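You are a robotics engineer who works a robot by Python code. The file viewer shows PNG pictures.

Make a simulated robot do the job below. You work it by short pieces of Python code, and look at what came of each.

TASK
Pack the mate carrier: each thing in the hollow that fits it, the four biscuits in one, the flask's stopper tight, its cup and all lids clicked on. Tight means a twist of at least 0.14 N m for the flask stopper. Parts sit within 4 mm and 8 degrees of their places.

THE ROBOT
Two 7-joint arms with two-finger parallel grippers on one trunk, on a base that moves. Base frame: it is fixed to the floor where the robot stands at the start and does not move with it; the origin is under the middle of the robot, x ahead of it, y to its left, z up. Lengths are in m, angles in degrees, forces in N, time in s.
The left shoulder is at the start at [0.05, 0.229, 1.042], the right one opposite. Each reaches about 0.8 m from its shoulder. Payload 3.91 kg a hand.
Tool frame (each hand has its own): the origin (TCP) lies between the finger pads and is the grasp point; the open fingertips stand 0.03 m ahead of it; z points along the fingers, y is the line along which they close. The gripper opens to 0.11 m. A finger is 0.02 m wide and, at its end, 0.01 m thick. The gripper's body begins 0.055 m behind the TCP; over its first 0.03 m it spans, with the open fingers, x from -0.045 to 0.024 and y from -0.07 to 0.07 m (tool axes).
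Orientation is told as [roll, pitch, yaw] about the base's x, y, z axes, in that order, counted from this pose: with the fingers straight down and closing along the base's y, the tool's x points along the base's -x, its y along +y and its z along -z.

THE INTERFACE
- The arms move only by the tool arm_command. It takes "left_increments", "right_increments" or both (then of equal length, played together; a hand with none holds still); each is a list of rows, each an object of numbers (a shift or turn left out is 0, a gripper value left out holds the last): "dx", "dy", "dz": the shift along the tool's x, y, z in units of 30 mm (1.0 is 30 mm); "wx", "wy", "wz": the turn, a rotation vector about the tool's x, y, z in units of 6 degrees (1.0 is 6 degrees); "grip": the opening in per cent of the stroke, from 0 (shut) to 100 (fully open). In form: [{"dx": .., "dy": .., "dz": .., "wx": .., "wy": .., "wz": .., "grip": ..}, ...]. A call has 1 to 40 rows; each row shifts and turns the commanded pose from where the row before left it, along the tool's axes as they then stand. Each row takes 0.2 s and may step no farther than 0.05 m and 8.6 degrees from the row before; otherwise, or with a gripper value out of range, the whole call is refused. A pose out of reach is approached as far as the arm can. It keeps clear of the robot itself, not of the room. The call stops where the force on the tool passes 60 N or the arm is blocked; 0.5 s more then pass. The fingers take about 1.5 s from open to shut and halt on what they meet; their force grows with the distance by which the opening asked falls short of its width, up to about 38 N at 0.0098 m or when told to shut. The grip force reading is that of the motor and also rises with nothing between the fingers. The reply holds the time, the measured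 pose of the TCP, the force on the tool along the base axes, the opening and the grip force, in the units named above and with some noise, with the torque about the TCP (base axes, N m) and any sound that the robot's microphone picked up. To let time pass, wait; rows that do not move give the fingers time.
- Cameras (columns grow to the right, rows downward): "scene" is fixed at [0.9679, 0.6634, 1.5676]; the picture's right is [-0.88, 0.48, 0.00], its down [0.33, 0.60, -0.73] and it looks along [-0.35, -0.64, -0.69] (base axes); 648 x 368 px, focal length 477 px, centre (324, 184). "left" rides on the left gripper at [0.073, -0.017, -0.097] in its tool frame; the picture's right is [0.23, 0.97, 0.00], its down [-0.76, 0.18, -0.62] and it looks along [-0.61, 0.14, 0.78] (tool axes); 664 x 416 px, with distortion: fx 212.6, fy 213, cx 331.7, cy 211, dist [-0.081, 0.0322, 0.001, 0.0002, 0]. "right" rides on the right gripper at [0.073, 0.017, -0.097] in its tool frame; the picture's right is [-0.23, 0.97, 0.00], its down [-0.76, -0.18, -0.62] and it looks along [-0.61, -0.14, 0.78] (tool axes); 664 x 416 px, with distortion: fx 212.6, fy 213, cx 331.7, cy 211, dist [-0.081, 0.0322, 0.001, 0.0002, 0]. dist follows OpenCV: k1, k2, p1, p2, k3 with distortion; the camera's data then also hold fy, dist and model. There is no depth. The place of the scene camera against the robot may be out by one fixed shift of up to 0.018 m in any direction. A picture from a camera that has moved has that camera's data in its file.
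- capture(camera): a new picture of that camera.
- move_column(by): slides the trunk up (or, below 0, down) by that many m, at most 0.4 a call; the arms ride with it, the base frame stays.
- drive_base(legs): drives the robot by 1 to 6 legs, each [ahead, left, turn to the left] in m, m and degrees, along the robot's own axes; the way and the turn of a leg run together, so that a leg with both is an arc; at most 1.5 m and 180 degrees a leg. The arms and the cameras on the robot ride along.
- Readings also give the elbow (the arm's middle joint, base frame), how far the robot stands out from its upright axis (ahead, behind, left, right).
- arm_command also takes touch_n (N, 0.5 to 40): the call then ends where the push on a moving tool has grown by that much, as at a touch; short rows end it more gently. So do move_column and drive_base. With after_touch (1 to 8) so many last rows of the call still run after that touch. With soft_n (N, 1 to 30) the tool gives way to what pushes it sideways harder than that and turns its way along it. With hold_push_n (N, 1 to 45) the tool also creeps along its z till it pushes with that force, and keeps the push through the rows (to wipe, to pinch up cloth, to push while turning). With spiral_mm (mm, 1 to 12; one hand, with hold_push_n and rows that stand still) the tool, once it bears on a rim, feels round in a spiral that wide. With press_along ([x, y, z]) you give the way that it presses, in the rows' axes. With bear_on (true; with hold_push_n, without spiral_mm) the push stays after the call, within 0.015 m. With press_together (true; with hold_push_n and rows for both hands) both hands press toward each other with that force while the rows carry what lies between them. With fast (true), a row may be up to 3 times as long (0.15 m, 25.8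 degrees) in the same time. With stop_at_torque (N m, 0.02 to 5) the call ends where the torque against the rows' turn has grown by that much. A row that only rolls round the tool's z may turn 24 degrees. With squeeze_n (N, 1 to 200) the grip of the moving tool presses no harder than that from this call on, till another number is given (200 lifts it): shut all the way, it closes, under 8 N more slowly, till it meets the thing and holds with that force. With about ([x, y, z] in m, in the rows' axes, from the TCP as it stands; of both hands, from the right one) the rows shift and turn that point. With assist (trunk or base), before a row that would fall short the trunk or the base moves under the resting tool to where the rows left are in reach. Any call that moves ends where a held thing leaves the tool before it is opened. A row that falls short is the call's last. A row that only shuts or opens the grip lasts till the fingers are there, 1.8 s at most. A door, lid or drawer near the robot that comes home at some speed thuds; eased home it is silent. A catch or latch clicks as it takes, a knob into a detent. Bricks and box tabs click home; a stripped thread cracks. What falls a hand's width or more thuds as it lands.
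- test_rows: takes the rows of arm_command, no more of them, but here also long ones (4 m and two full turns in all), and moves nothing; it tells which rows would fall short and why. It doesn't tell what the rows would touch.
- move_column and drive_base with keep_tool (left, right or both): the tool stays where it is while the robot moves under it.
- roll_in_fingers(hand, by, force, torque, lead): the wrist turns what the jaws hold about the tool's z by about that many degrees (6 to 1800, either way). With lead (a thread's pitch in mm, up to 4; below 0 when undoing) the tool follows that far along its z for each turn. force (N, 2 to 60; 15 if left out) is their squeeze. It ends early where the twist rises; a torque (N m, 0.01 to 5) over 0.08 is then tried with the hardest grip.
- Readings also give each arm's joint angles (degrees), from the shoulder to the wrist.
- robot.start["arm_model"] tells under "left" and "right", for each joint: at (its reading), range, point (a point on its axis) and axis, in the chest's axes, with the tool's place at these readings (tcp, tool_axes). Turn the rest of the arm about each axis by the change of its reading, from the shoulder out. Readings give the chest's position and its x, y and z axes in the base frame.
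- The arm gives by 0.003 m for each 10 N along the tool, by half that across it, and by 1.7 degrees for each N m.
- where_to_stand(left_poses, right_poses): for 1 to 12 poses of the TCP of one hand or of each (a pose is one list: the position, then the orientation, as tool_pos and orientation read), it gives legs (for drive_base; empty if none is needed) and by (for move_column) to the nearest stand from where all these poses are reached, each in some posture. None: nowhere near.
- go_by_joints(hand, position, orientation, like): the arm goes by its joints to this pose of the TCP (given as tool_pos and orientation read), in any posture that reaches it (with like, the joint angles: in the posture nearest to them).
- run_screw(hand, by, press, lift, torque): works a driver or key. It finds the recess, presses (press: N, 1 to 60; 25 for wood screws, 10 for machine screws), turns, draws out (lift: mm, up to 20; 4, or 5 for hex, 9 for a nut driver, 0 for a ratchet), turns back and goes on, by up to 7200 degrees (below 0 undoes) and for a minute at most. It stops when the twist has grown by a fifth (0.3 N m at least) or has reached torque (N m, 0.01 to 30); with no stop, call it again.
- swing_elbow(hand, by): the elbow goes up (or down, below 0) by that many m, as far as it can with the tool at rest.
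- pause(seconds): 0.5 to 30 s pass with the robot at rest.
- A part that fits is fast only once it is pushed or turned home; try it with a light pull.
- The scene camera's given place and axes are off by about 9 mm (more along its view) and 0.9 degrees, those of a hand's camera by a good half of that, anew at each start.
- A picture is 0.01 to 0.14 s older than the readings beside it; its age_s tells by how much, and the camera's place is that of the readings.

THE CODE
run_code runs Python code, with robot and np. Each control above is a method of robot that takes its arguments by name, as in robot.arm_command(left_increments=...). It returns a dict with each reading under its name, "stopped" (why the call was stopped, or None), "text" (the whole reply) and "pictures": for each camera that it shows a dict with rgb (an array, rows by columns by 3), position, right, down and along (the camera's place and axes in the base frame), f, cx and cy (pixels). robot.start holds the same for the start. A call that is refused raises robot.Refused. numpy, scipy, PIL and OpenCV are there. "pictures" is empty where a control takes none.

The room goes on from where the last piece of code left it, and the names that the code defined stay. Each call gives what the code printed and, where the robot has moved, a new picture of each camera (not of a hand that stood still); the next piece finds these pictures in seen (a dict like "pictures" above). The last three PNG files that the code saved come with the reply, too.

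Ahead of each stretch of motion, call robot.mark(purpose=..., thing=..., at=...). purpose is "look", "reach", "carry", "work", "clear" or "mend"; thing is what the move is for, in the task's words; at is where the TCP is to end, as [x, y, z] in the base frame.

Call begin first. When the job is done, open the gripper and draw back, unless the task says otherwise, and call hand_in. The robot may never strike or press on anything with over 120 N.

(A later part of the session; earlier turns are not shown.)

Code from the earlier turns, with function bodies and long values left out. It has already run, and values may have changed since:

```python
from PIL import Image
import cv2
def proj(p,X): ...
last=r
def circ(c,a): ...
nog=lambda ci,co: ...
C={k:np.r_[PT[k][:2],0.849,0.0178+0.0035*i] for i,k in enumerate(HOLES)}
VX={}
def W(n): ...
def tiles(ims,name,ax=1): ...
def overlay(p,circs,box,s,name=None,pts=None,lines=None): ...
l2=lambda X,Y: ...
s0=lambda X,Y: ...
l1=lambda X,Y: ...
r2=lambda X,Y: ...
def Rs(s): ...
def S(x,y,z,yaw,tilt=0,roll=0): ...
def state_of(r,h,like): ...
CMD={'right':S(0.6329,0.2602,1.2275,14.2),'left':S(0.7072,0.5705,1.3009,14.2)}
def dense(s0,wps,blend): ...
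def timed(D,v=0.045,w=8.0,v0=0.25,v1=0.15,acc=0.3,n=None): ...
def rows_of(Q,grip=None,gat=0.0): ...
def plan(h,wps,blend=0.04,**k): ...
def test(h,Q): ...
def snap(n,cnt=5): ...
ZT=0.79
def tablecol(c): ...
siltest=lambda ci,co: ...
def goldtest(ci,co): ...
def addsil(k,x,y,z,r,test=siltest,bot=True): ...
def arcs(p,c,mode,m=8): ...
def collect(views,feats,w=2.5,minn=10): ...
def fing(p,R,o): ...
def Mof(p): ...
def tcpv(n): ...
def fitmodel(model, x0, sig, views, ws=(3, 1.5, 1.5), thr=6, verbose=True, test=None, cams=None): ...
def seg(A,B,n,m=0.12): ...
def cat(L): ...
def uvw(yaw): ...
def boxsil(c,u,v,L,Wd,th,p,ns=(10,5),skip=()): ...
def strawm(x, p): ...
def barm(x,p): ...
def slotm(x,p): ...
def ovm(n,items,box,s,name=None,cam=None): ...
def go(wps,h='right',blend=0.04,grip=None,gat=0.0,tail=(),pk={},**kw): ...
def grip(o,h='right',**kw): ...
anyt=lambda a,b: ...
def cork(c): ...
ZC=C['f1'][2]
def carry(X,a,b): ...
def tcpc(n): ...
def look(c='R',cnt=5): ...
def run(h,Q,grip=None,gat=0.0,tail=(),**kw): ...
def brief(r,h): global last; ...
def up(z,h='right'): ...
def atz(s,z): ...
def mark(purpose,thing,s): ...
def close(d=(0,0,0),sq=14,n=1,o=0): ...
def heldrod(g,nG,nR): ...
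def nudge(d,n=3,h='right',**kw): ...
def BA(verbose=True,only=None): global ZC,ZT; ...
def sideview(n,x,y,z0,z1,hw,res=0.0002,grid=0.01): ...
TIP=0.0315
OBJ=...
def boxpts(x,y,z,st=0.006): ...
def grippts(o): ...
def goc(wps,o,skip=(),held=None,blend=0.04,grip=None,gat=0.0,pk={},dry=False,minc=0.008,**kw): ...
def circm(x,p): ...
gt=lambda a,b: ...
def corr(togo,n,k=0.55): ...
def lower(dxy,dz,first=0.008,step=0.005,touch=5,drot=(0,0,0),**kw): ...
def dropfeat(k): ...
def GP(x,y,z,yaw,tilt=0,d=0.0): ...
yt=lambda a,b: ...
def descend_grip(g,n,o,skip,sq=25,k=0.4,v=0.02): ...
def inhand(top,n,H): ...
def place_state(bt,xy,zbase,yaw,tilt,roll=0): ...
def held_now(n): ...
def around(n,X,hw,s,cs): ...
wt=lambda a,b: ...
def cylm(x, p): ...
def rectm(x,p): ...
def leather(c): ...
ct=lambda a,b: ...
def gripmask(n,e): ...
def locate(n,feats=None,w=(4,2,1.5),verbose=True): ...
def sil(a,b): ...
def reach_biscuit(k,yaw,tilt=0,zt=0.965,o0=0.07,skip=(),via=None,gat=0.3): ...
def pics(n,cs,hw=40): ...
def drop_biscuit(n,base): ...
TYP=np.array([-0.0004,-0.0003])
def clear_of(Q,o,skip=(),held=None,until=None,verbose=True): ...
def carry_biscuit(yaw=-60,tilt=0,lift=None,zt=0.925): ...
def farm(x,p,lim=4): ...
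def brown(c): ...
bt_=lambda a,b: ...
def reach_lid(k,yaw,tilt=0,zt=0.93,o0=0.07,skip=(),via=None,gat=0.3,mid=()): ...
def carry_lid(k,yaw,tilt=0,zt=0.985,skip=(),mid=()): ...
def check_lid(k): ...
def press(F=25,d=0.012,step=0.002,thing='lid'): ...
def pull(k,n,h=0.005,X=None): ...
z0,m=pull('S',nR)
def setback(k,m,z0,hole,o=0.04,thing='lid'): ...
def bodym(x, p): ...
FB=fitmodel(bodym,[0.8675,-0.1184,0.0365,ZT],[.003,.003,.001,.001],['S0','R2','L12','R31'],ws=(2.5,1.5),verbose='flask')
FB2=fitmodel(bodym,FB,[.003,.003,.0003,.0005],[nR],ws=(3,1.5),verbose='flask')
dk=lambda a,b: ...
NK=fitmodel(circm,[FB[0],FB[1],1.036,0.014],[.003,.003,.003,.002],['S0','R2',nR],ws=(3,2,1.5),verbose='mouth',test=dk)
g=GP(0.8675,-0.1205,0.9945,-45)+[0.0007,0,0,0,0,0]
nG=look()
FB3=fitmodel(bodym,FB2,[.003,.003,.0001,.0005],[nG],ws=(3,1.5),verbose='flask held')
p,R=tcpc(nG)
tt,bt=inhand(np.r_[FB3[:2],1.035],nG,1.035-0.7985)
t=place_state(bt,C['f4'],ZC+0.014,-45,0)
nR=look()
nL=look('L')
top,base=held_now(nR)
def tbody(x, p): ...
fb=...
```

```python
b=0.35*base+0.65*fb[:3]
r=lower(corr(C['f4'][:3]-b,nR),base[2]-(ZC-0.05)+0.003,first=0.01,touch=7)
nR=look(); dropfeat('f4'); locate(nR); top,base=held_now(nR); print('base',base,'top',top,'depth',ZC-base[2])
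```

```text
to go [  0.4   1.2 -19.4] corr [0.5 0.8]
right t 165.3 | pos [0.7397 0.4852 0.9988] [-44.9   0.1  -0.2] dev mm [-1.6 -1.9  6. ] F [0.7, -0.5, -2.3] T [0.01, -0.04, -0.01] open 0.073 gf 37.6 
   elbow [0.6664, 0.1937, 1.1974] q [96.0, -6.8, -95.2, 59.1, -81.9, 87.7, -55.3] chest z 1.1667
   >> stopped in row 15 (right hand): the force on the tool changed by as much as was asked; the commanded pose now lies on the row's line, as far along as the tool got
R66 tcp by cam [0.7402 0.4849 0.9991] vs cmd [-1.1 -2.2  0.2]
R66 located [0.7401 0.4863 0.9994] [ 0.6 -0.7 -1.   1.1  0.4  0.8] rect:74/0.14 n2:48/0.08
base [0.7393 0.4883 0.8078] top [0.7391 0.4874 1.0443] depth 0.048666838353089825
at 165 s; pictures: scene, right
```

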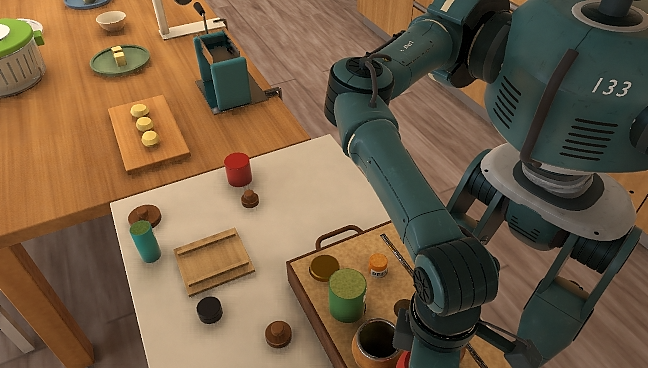

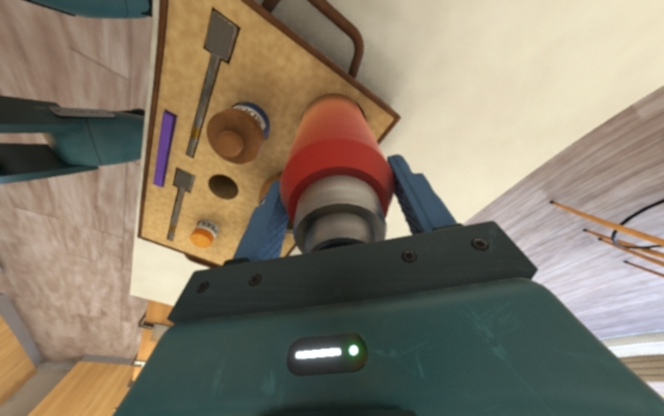

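```python
OBJ['flask']=(*C['f4'][:2],0.0365,1.008); OBJ['neck']=(*C['f4'][:2],0.024,1.044)
mark('clear','flask',up(1.1)); grip(0.09)
nR=look(); locate(nR); nL=look('L'); VX[nL]=VX['L14']; locate(nL)
def upper(x,p):
    # flask's body above the cork: x,y,r
    c=np.array([x[0],x[1],ZC+0.005,x[2]]); a0,a1=arcs(p,c,'far',0); out=[]
    for t in np.radians([a0,a1]):
        A=circ(c,np.array([t]))[0]; out.append(seg(A,A+[0,0,0.12],30,0.03))
    return cat(out)
fu=fitmodel(upper,np.r_[C['f4'][:2],0.0363],[.003,.003,.0003],[nR,nL],ws=(3,1.5),verbose='flask in place')
ST=fitmodel(cylm,np.r_[C['stopper'],ZT],[.003,.003,.001,.001,.0003],['S0','L2','R2','R25','R33','R34'],ws=(2,1.5),verbose='stopper',test=anyt)
g=GP(ST[0],ST[1],ZT+0.0065,-30,0,TIP)
QR=goc([up(1.125),atz(g,1.02)+[-0.02,0.04,0,0,0,0],atz(g,g[2]+0.03)],0.09,skip=['flask'],blend=[(0.04,0.06),(0.12,0.12)],dry=True)
gl=S(fu[0],fu[1],0.945,125,80); gl[:3]-=0.008*Rs(gl)[:,2]+(tcpc(nL)[0]-CMD['left'][:3]); print(gl)
n=len(QR)-1; QL=plan('left',[gl],n=n-6); QL=np.vstack([np.tile(QL[0],(6,1)),QL]); print(robot.test_rows(right_increments=rows_of(QR),left_increments=rows_of(QL))['text'])
```

```text
right t 165.9 | pos [0.7402 0.4857 0.9979] [-44.9   0.1  -0.3] dev mm [-1.1 -1.4 -1. ] F [-0.5, -0.7, -0.3] T [0.04, 0.04, 0.03] open 0.0902 gf 0.1 
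   elbow [0.668, 0.1927, 1.1959] q [95.9, -6.9, -95.3, 59.0, -82.0, 87.6, -55.3] chest z 1.1668
   >> left_mean force: [-0.5, 0.36, -0.23]
   >> right_mean force: [0.18, -0.61, -0.76]
R67 tcp by cam [0.7403 0.4863 0.9974] vs cmd [-1.  -0.8 -1.5]
R67 located [0.7401 0.4865 0.9985] [-0.1  0.5 -1.   0.1  0.7 -2.1] rect:73/0.12 n2:48/0.09
L18 located [0.5965 0.6974 0.99  ] [-0.7  0.5 -0.2 -0.4 -0.2 -0.6] rect:61/0.14 n2:29/0.31
flask in place [0.7383 0.4871 0.0366] sd [0.0002 0.0003 0.0001] R67:51/0.58 L18:55/0.54
stopper [0.9342 0.1546 0.8208 0.0207 0.7986] sd [0.0001 0.     0.0001 0.     0.0001] S0:64/0.21 L2:64/0.16 R2:64/0.44 R25:0/0.00 R33:64/0.25 R34:64/0.32
clearance: ['neck 16mm@[0.74 0.49 1.  ]', 'stopper 28mm@[0.93 0.15 0.87]', 'sugar 58mm@[0.74 0.49 1.  ]', 'gourd 72mm@[0.74 0.49 1.  ]']
17 every row is in reach
[  0.7336   0.4929   0.9469 125.      80.       0.    ]
every row is in reach
at 166 s; pictures: scene, right
```

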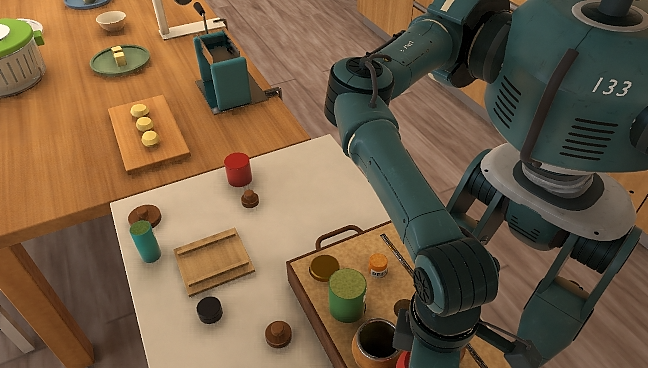

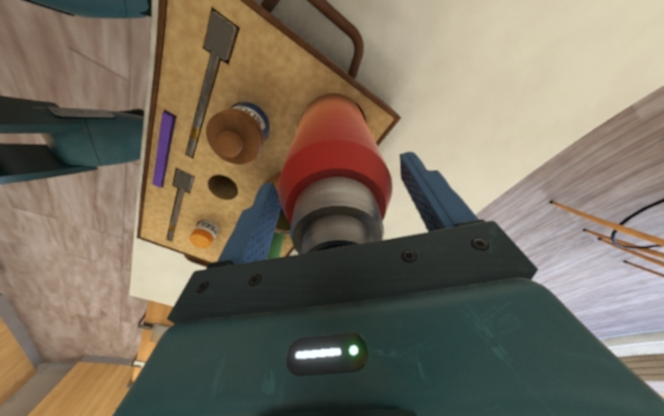

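```python
g=GP(ST[0],ST[1],ZT+0.007,-35,0,TIP)
QR=goc([up(1.125),atz(g,1.02)+[-0.02,0.04,0,0,0,0],atz(g,g[2]+0.03)],0.09,skip=['flask'],blend=[(0.04,0.06),(0.12,0.12)],dry=True)
gl=S(fu[0],fu[1],0.962,125,88); gl[:3]-=0.008*Rs(gl)[:,2]+(tcpc(nL)[0]-CMD['left'][:3])
n=len(QR)-1; QL=plan('left',[gl],n=n-6); QL=np.vstack([np.tile(QL[0],(6,1)),QL])
assert robot.test_rows(right_increments=rows_of(QR),left_increments=rows_of(QL))['text']=='every row is in reach'
mark('reach','flask stopper',g)
r=robot.arm_command(right_increments=rows_of(QR,0.056,0.45),left_increments=rows_of(QL))
CMD['right']=QR[-1].copy(); CMD['left']=QL[-1].copy(); brief(r,'right'); brief(r,'left')
nR=look(); locate(nR); nL=look('L'); locate(nL); nS=look('S')
s2=fitmodel(cylm,ST,[.004,.004,.0003,.0002,1e-4],[nR],ws=(4,2,1.5),verbose='stopper')
NK=fitmodel(circm,[fu[0],fu[1],1.0435,0.0133],[.003,.003,.0005,.0003],[nS],ws=(2,1.5),verbose='mouth',test=dk)
tiles([ovm(nR,[(cylm,s2)],(270,100,400,225),6.4),around(nS,NK[:3],40,10,[NK])],'a.png')
```

```text
clearance: ['neck 16mm@[0.74 0.49 1.  ]', 'stopper 28mm@[0.93 0.15 0.87]', 'sugar 58mm@[0.74 0.49 1.  ]', 'gourd 72mm@[0.74 0.49 1.  ]']
17 every row is in reach
right t 169.6 | pos [0.9361 0.1551 0.8653] [-35.2   0.3  -0. ] dev mm [ 1.3  0.2 -2.8] F [0.2, -1.2, 0.6] T [-0.01, -0.02, 0.02] open 0.0564 gf 0.1 
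   elbow [0.6871, 0.0011, 1.1231] q [81.0, 29.4, -95.6, 50.4, -89.3, 77.3, -109.4] chest z 1.1668
left t 169.6 | pos [0.7361 0.4899 0.9612] [129.2  87.7  -4.4] dev mm [ 2.6 -3.1 -1.5] F [-1.1, 0.4, -0.3] T [-0.02, -0.01, -0.03] open 0.1103 gf 0.0 
   elbow [0.4007, 0.7843, 1.1075] q [75.0, 53.4, -107.0, 98.4, 35.1, 30.9, -144.5] chest z 1.1668
R68 tcp by cam [0.9365 0.1548 0.8661] vs cmd [ 1.8 -0.1 -2. ]
R68 located [0.9361 0.1551 0.8657] [-0.1 -0.5 -0.   0.8 -0.1 -0. ] stopper:26/0.18 stopper_b:15/0.37
L19 located [0.7355 0.4921 0.9608] [-0.   0.4  0.  -1.3 -0.2  0.6] rect:24/0.09
stopper [0.934  0.1548 0.8209 0.0207 0.7986] sd [0.0001 0.0001 0.0003 0.0001 0.0001] R68:61/0.43
mouth [0.7387 0.4862 1.0435 0.0134] sd [0.0003 0.0002 0.0005 0.0001] S30:48/0.40
at 170 s; pictures: scene, right, left, a.png
```

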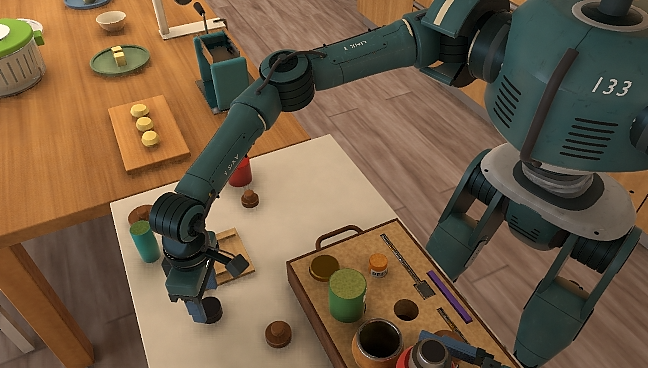

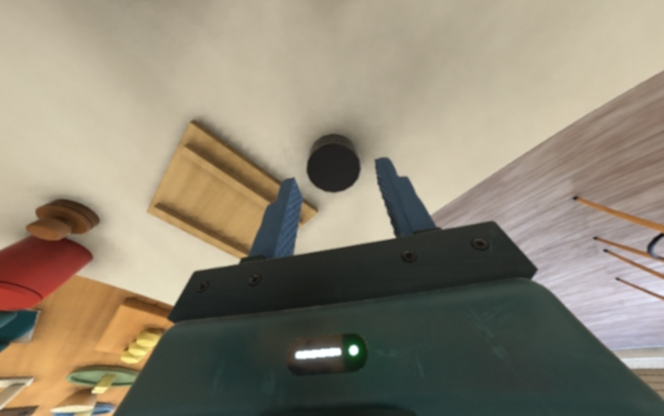

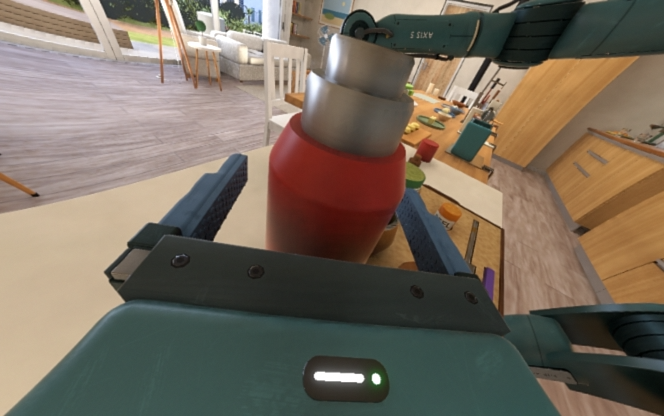

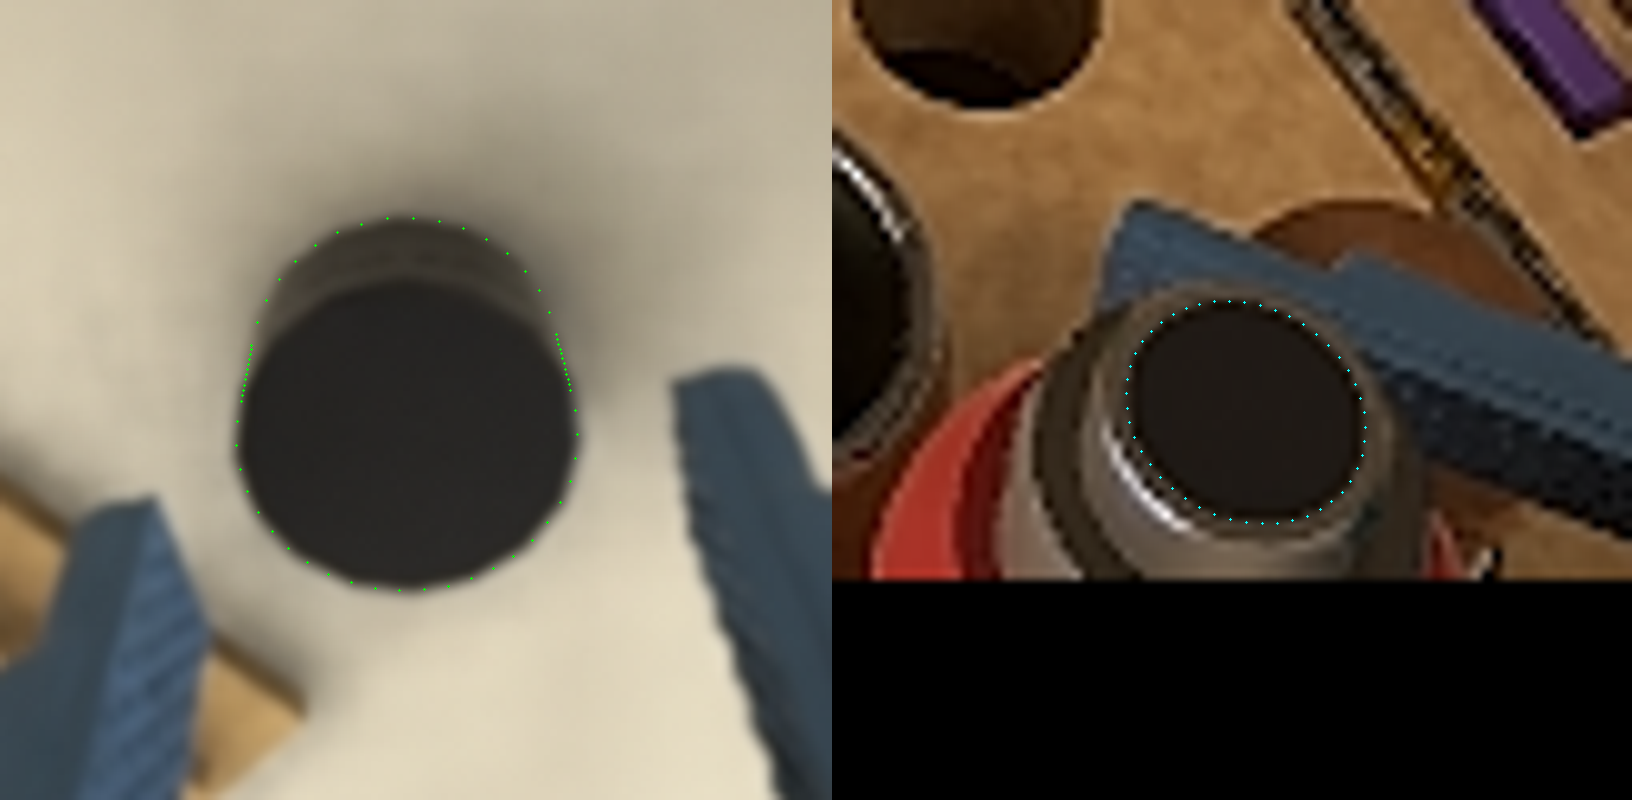

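```python
def sides(c,z0,z1,p,n=10):
    a0,a1=arcs(p,np.array(c),'far',0); out=[]
    for t in np.radians([a0,a1]):
        A=circ(c,np.array([t]))[0]; out.append(seg(np.r_[A[:2],z0],np.r_[A[:2],z1],n,0.12))
    return out
def neararc(c,p,n=16,m=10):
    b0,b1=arcs(p,np.array(c),'near',m); b=np.radians(np.linspace(b0,b1,n)); return [(circ(c,b),np.stack([-np.sin(b),np.cos(b),0*b],1))]
def flaskm(x,p):
    # x,y,ztop,rneck,zcollar,rcollar,zshoulder
    o=sides([x[0],x[1],0,x[3]],x[4],x[2],p)+sides([x[0],x[1],0,x[5]],x[6],x[4],p)+neararc([x[0],x[1],x[6],x[5]],p)+neararc([x[0],x[1],x[4],x[5]],p)
    if p['position'][2]<x[2]+0.02: o+=neararc([x[0],x[1],x[2],x[3]],p)+sides([x[0],x[1],0,0.0365],0.94,0.985,p,20)
    else: o+=[circm([x[0],x[1],x[2],0.0134],p)]
    return cat(o)
FM=fitmodel(flaskm,[0.7385,0.4868,1.0435,0.0165,1.029,0.0235,1.008],[.002,.002,.002,.001,.003,.001,.003],[nL,nS],ws=(5,3,2,1.5),verbose='flask')
p,R=tcpc(nL); print('flask axis in left tool',R.T@(np.r_[FM[:2],p[2]]-p)*1e3)
im=overlay(W(nL),[],(200,15,460,265),5,lines=fing(p,R,0.1103))
X,T=flaskm(FM,W(nL))
for u,v in (proj(W(nL),X)+.5-[200,15])*5: cv2.circle(im,(int(u),int(v)),1,(0,255,255),-1)
Image.fromarray(im).save('a.png')
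```

```text
flask [0.738  0.4861 1.0427 0.017  1.029  0.024  1.0067] sd [0.     0.0001 0.     0.     0.0001 0.0001 0.0001] L19:120/0.59 S30:70/0.43
flask axis in left tool [0.2639 1.2962 6.3421]
at 170 s; pictures: a.png
```

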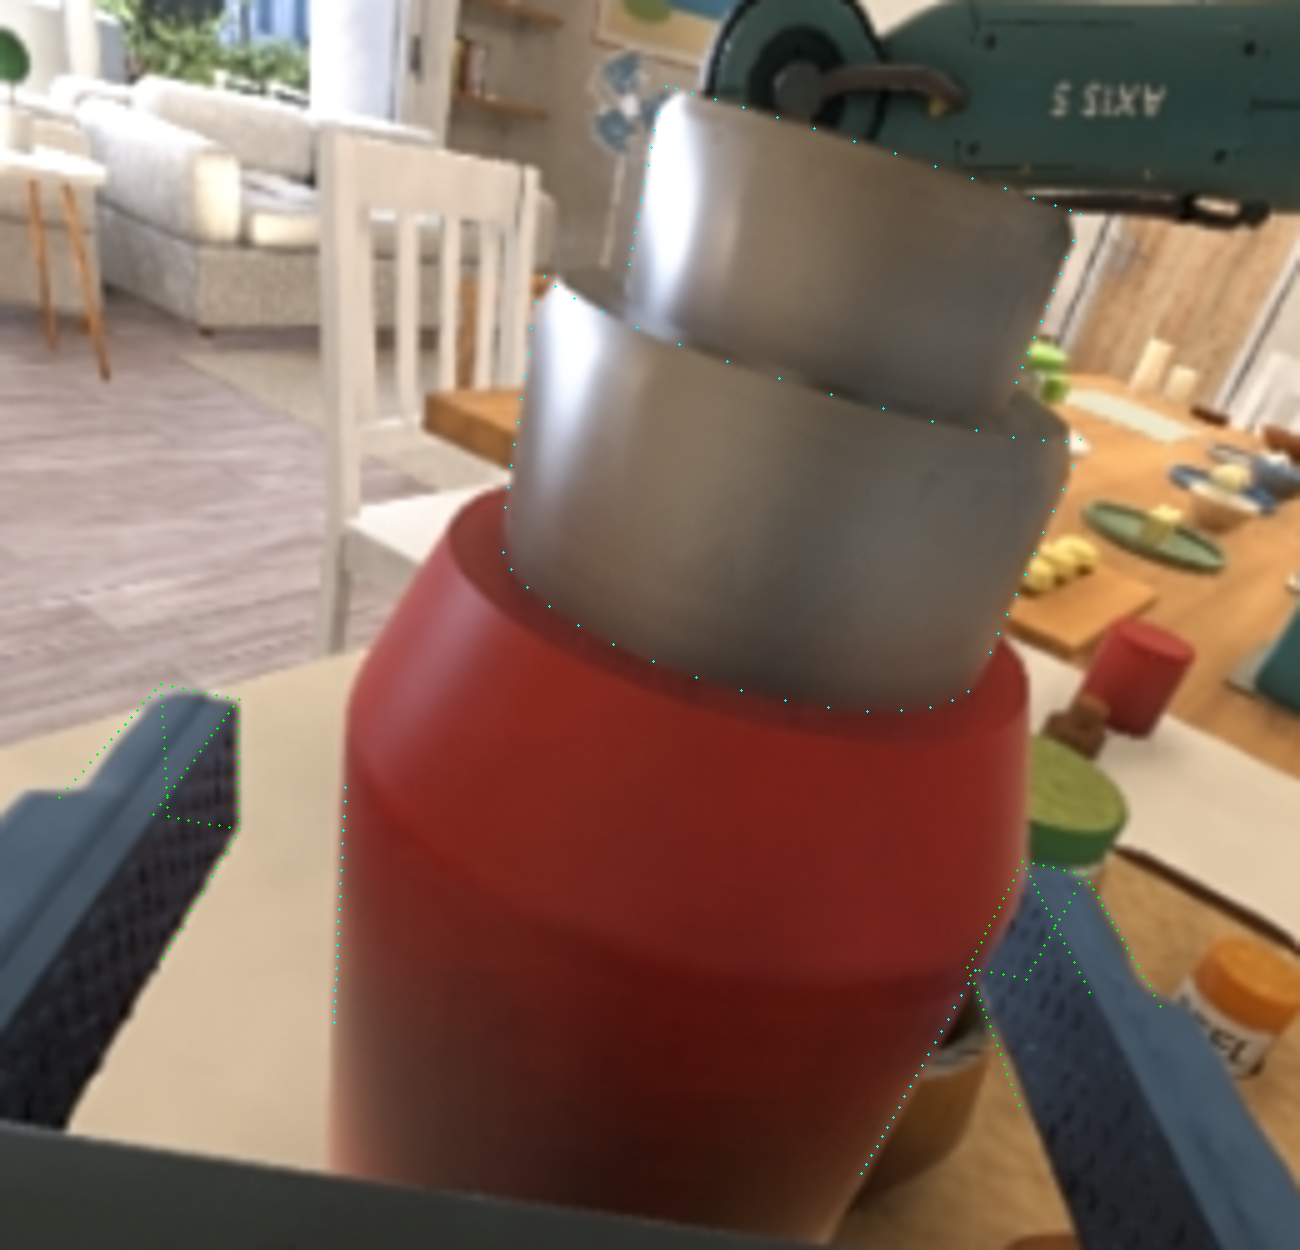

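```python
dev=tcpc(nR)[0]-CMD['right'][:3]; t=g.copy(); t[:2]+=(s2-ST)[:2]-0.6*(dev[:2]-TYP); t[2]-=0.6*dev[2]
QR=plan('right',[t],v=0.02,v0=0.4,v1=0.2,acc=0.4); rr=rows_of(QR)+[{'dz':0},{'grip':0}]
lr=[{'grip':75}]+[{'dz':0}]*(len(rr)-2)+[{'grip':0}]
r=robot.arm_command(right_increments=rr,left_increments=lr,squeeze_n=20)
CMD['right']=QR[-1].copy(); brief(r,'right'); brief(r,'left')
dropfeat('stopper'); OBJ.pop('stopper')
nG=look(); locate(nG); nL=look('L'); locate(nL); nS=look('S')
s3=fitmodel(cylm,s2,[.004,.004,.0005,.0001,5e-4],[nG],ws=(4,2,1.5),verbose='stopper')
tt,bt=inhand(s3,nG,0.0222)
FM=fitmodel(flaskm,FM,[.002,.002,.001,.0003,.001,.0003,.001],[nL,nS],ws=(5,3,2,1.5),verbose='flask')
ovm(nG,[(cylm,s3)],(270,100,400,225),7,'a.png');
```

```text
right t 171.5 | pos [0.9339 0.1557 0.8364] [-34.5   0.3  -0.1] dev mm [ 0.3  0.9 -3.2] F [0.3, 0.1, 0.6] T [0.02, -0.04, -0.01] open 0.0421 gf 18.4 
   elbow [0.6857, 0.0058, 1.1056] q [78.1, 28.3, -95.9, 48.4, -89.9, 74.4, -110.7] chest z 1.1667
   >> left_mean force: [-0.23, -0.16, 0.04]
   >> right_mean force: [0.08, -0.14, -0.02]
left t 171.5 | pos [0.7349 0.4914 0.9619] [121.9  88.2   2.9] dev mm [ 1.4 -1.6 -0.8] F [0.3, -0.2, 0.8] T [0.02, -0.08, 0.01] open 0.0727 gf 17.8 
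   elbow [0.4003, 0.7867, 1.1072] q [74.6, 53.6, -106.6, 98.5, 35.1, 31.2, -145.0] chest z 1.1667
   >> left_mean force: [-0.23, -0.16, 0.04]
   >> right_mean force: [0.08, -0.14, -0.02]
R69 tcp by cam [0.9326 0.1547 0.8363] vs cmd [-1.  -0.1 -3.3]
R69 located [0.9326 0.1547 0.8363] [0. 0. 0. 0. 0. 0.] 
L20 located [0.7353 0.4926 0.9615] [-0.5  0.5  0.1 -1.4 -1.5  0.7] rect:25/0.09 n2:16/0.09
stopper [0.9337 0.1543 0.8213 0.0207 0.7983] sd [0.0002 0.0002 0.0003 0.0001 0.0005] R69:38/0.39
in hand top [-1.2  0.3 15. ] base [-1.3  0.3 37.2]
flask [0.7391 0.4866 1.0432 0.0169 1.0295 0.024  1.0073] sd [0.     0.0001 0.     0.     0.0001 0.0001 0.0001] L20:112/0.59 S31:77/0.38
at 172 s; pictures: scene, right, left, a.png
```

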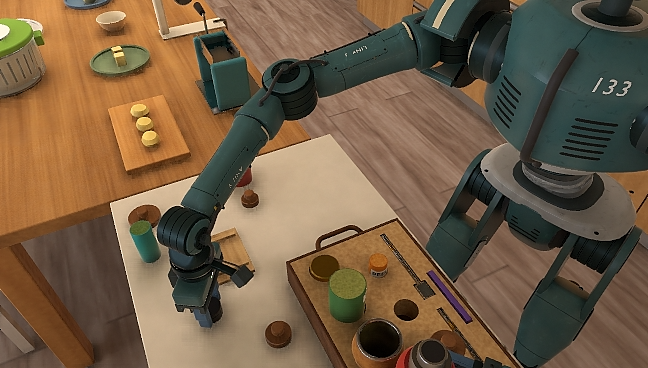

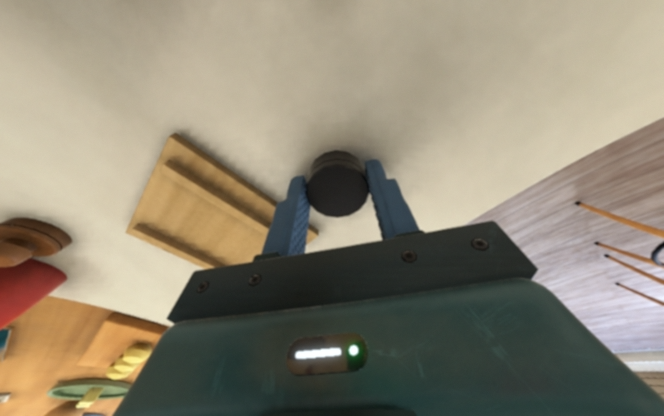

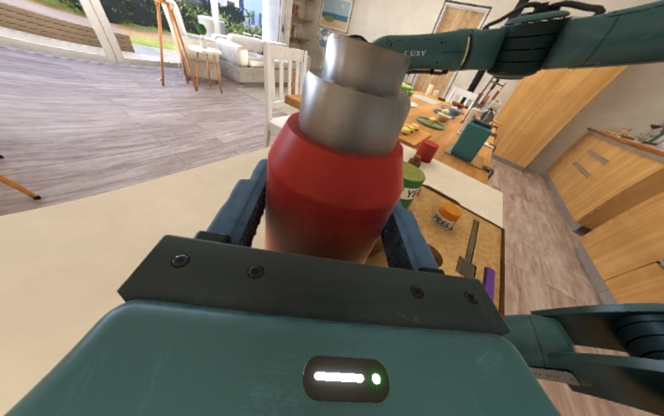

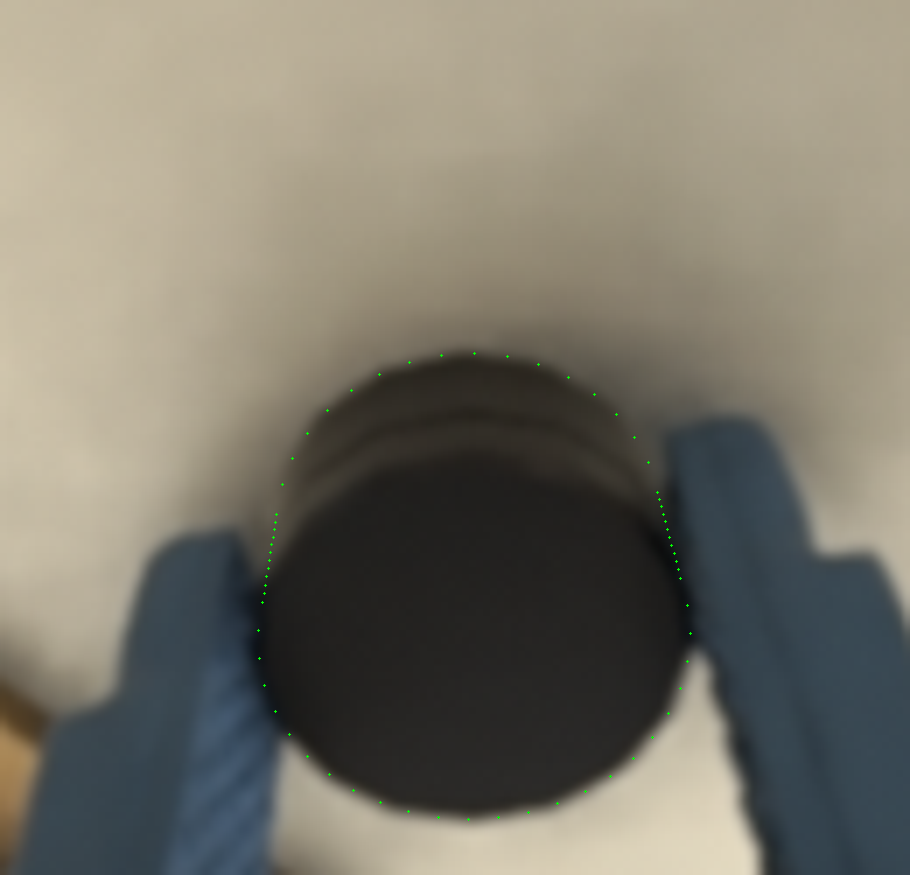

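```python
t=place_state(bt,FM[:2],1.043+0.008,55,0)
mark('carry','flask stopper',t-[0,0,0.018,0,0,0])
Q=goc([up(1.0),atz(t,1.125)+[0.03,-0.05,0,-8,0,0],atz(t,1.12),t],0.042,held=(0.021,bt),blend=[(0.12,0.15),0.08,(0.03,0.02)],dry=True)
Q2=np.linspace(t,t+[0,0,-0.02,-320,0,0],9); print(test('right',np.vstack([Q,Q2[1:]])))
a,b=clear_of(Q,0.042,held=(0.021,bt)); assert a>0.006 and test('right',Q)=='every row is in reach'
run('right',Q)
def check_cap(r_,H):
    n=look(); locate(n); nL=look('L'); locate(nL); top,base=held_now(n); print('top',top,'base',base,'lean',np.degrees((top-base)[:2]/H))
    fm=fitmodel(flaskm,FM,[.002,.002,.0005,.0001,.0005,.0001,.0005],[nL],ws=(3,2,1.5),verbose='flask by left cam')
    cs=[np.r_[base,r_],np.r_[top,r_],np.r_[FM[:3],FM[3]],np.r_[FM[:2],FM[4],FM[5]],np.r_[FM[:2],FM[6],FM[5]],np.r_[FM[:2],0.9875,0.0365]]
    tiles([overlay(W(n),cs,(270,90,400,220),6.5),overlay(W(nL),cs,(280,0,449,169),5)],'a.png')
    return n,nL,top,base
nR,nL,top,base=check_cap(0.0207,0.0222)
```

```text
clearance: ['neck 8mm@[0.74 0.49 1.09]', 'flask 44mm@[0.74 0.49 1.09]', 'carrier 69mm@[0.93 0.15 0.85]', 'lidT 91mm@[0.93 0.15 0.85]']
18 every row is in reach
every row is in reach
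clearance: ['neck 8mm@[0.74 0.49 1.09]', 'flask 44mm@[0.74 0.49 1.09]', 'carrier 69mm@[0.93 0.15 0.85]', 'lidT 91mm@[0.93 0.15 0.85]']
right t 175.4 | pos [0.7389 0.4843 1.0899] [55.2 -0.2 -0.5] dev mm [-0.3 -1.5  1.1] F [-0.2, 0.4, -0.1] T [-0.04, 0.0, 0.02] open 0.042 gf 18.1 
   elbow [0.6606, 0.1972, 1.2312] q [101.8, -7.9, -85.9, 54.8, -81.5, 98.3, -157.3] chest z 1.168
R70 tcp by cam [0.7406 0.4846 1.0893] vs cmd [ 1.4 -1.1  0.5]
R70 located [0.7396 0.4845 1.0892] [ 0.4 -0.5 -0.5  1.9  1.3  0.3] rect:39/0.08
L21 located [0.7354 0.4924 0.9612] [-0.   0.4 -0.1 -2.5  0.1  0.6] rect:25/0.14 n2:16/0.10
top [0.7399 0.4857 1.0742] base [0.7399 0.486  1.052 ] lean [ 0.1864 -0.587 ]
flask by left cam [0.7385 0.4876 1.0431 0.0168 1.0295 0.0238 1.0075] sd [0.0001 0.0001 0.     0.     0.0001 0.0001 0.0001] L21:115/0.45
at 175 s; pictures: scene, right, a.png
```

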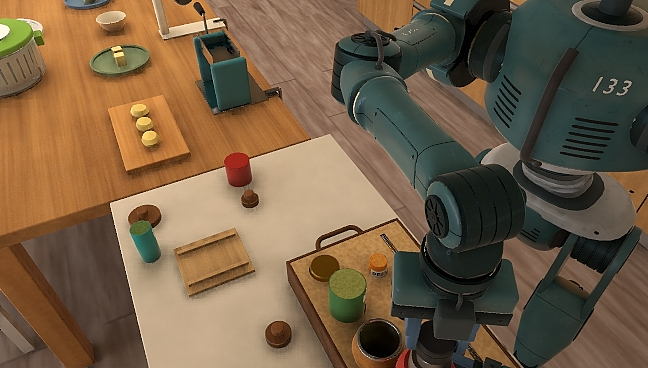

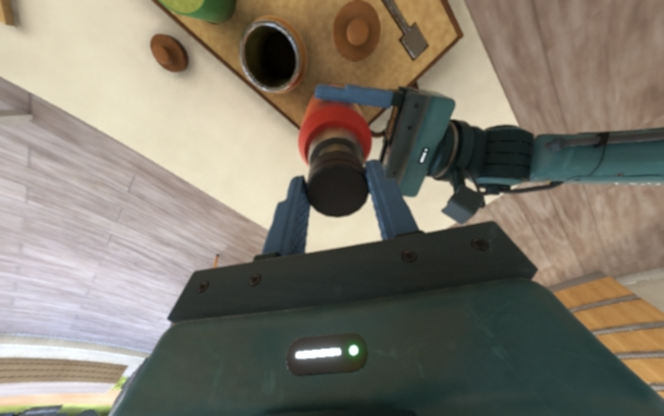

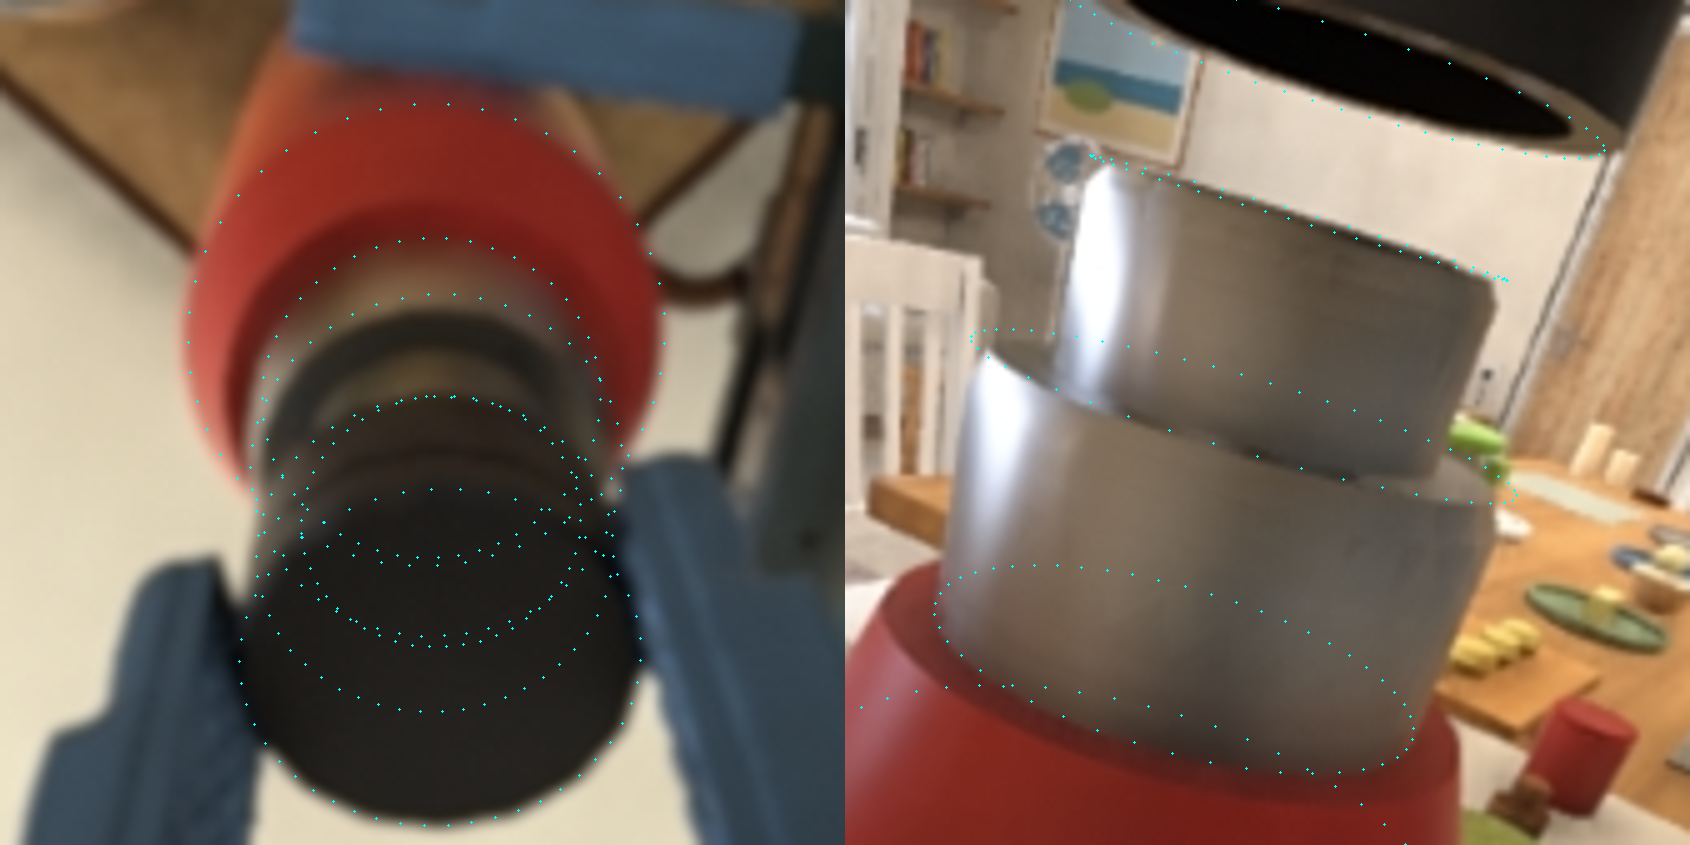

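```python
r=lower(corr([-0.00016,0.00103,0],nR),0.009+0.014,first=0.005,step=0.003,touch=4,drot=(0,0.2,0.4))
CMD['right'][4:]=0
nR,nL,top,base=check_cap(0.0207,0.0222); print('below rim mm',(FM[2]-base[2])*1e3); brief(r,'left');
```

```text
to go [-0.2  1.   0. ] corr [0.3 0.5]
right t 177.3 | pos [0.7385 0.4846 1.0725] [55.2 -0.1  0. ] dev mm [-1.  -1.6  6.7] F [-0.4, 1.0, 1.5] T [0.01, 0.01, 0.02] open 0.042 gf 19.2 
   elbow [0.6606, 0.1941, 1.2244] q [100.4, -7.5, -86.9, 56.5, -82.4, 96.9, -156.4] chest z 1.1679
   >> stopped in row 7 (right hand): the force on the tool changed by as much as was asked; the commanded pose now lies on the row's line, as far along as the tool got
R71 tcp by cam [0.7378 0.4836 1.0742] vs cmd [-1.7 -2.7  1.7]
R71 located [0.7383 0.4844 1.0743] [ 0.2  0.5  0.5 -1.9  0.1  0.7] rect:35/0.07
L22 located [0.7354 0.4924 0.9612] [-0.1  0.5 -0.2 -2.   0.5  0.7] rect:25/0.10 n2:16/0.08
top [0.7388 0.4856 1.0593] base [0.739  0.4858 1.0371] lean [-0.3747 -0.4336]
flask by left cam [0.7384 0.4874 1.0429 0.0167 1.0296 0.0237 1.0077] sd [0.0001 0.0001 0.0001 0.0001 0.0001 0.0001 0.0001] L22:101/0.45
below rim mm 6.150801553169938
left t 177.3 | pos [0.7349 0.4913 0.9619] [121.2  88.2   3.6] dev mm [ 1.4 -1.7 -0.8] F [-0.2, 0.0, -0.2] T [-0.02, -0.1, -0.01] open 0.0727 gf 18.4 
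   elbow [0.4003, 0.7867, 1.1072] q [74.3, 53.5, -106.5, 98.3, 35.2, 31.4, -145.2] chest z 1.1679
   >> stopped in row 7 (right hand): the force on the tool changed by as much as was asked; the commanded pose now lies on the row's line, as far along as the tool got
at 177 s; pictures: scene, right, a.png
```

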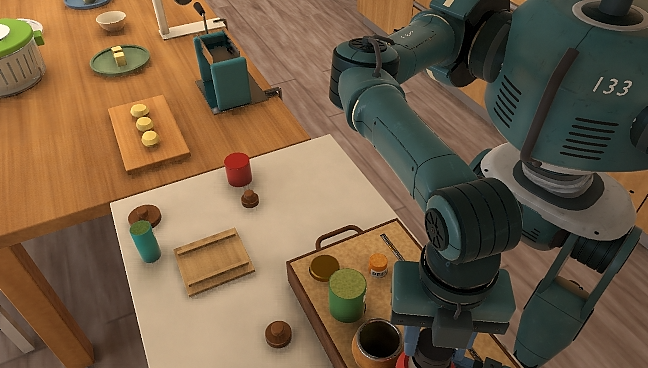

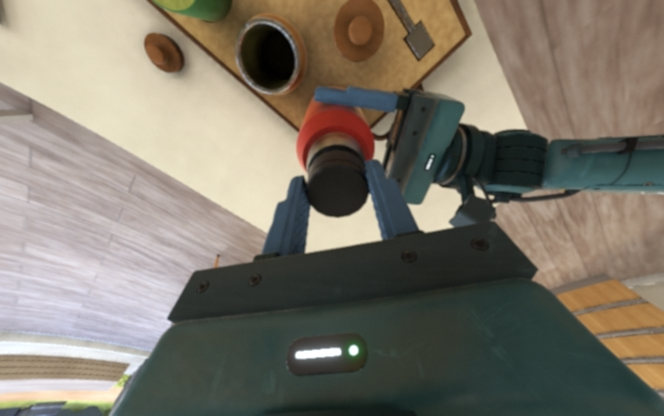

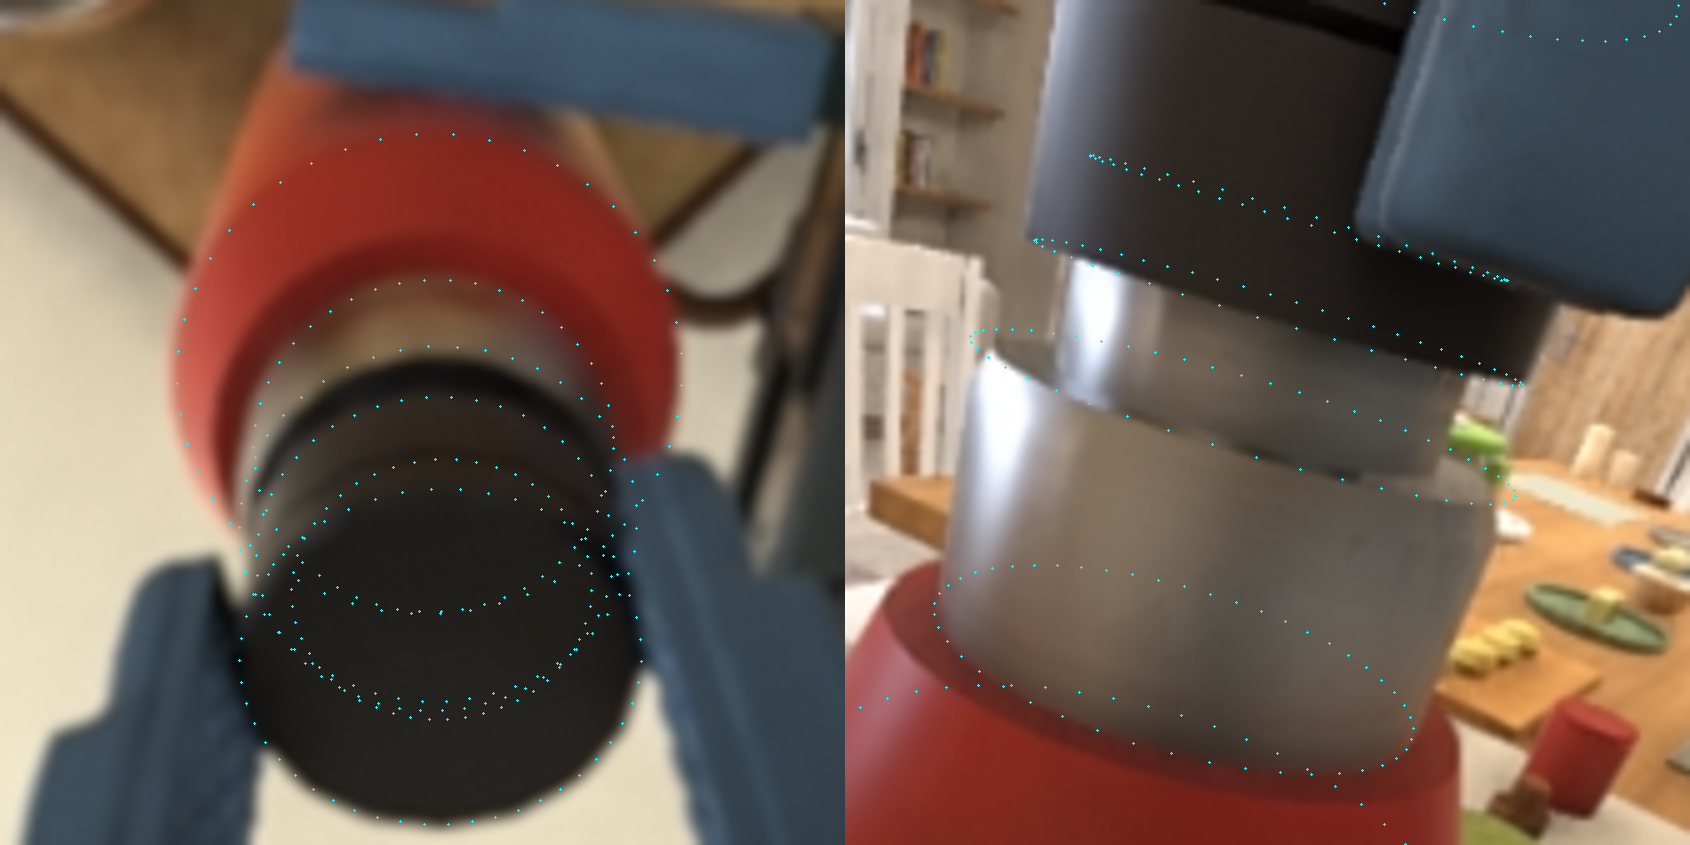

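```python
mark('work','flask stopper',CMD['right'])
def turn(steps,**kw):
    c0=CMD['right'].copy(); q0=last['right_joint angles'][6]
    r=robot.arm_command(right_increments=[{'wz':s/6} for s in steps],about=[float(bt[0]),0,0.02],**kw)
    CMD['right'][3]=c0[3]-(r['right_joint angles'][6]-q0); m=brief(r,'right'); CMD['right']=np.r_[m[:4],0,0]
    print('turned',c0[3]-m[3],'left F,T',r['left_contact_force'],r['left_torque']); return r
r=turn([8,14]+[18]*9+[14,12]+[10]*11,hold_push_n=5,stop_at_torque=0.12)
nR,nL,top,base=check_cap(0.0207,0.0222); print('below rim mm',(FM[2]-base[2])*1e3)
```

```text
right t 182.5 | pos [0.739  0.4834 1.0705] [-264.5   -0.1    0.1] dev mm [-0.5 -2.8 -2. ] F [-0.9, 1.1, 3.3] T [0.02, 0.09, 0.06] open 0.042 gf 18.4 
   elbow [0.6512, 0.1936, 1.2587] q [108.3, -8.0, -101.6, 56.5, -67.2, 88.5, 161.1] chest z 1.168
turned 319.49999931694003 left F,T [0.5, -0.7, -0.4] [0.08, -0.06, -0.01]
R72 tcp by cam [0.7401 0.4842 1.069 ] vs cmd [ 1.1  0.8 -1.5]
R72 located [0.7398 0.4839 1.0699] [-0.1  0.4 -0.9  0.2  2.7 -2.8] rect:46/0.20
L23 located [0.7354 0.4918 0.9613] [-0.4  0.6  0.2 -2.1 -1.5  1. ] rect:25/0.11 n2:16/0.10
top [0.7394 0.4851 1.0549] base [0.7394 0.4853 1.0327] lean [ 0.0015 -0.3799]
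flask by left cam [0.7383 0.4868 1.0432 0.0167 1.0297 0.0237 1.0078] sd [0.0001 0.0001 0.0005 0.0001 0.0001 0.0001 0.0001] L23:90/0.45
below rim mm 10.504149987781819
at 183 s; pictures: scene, right, a.png
```

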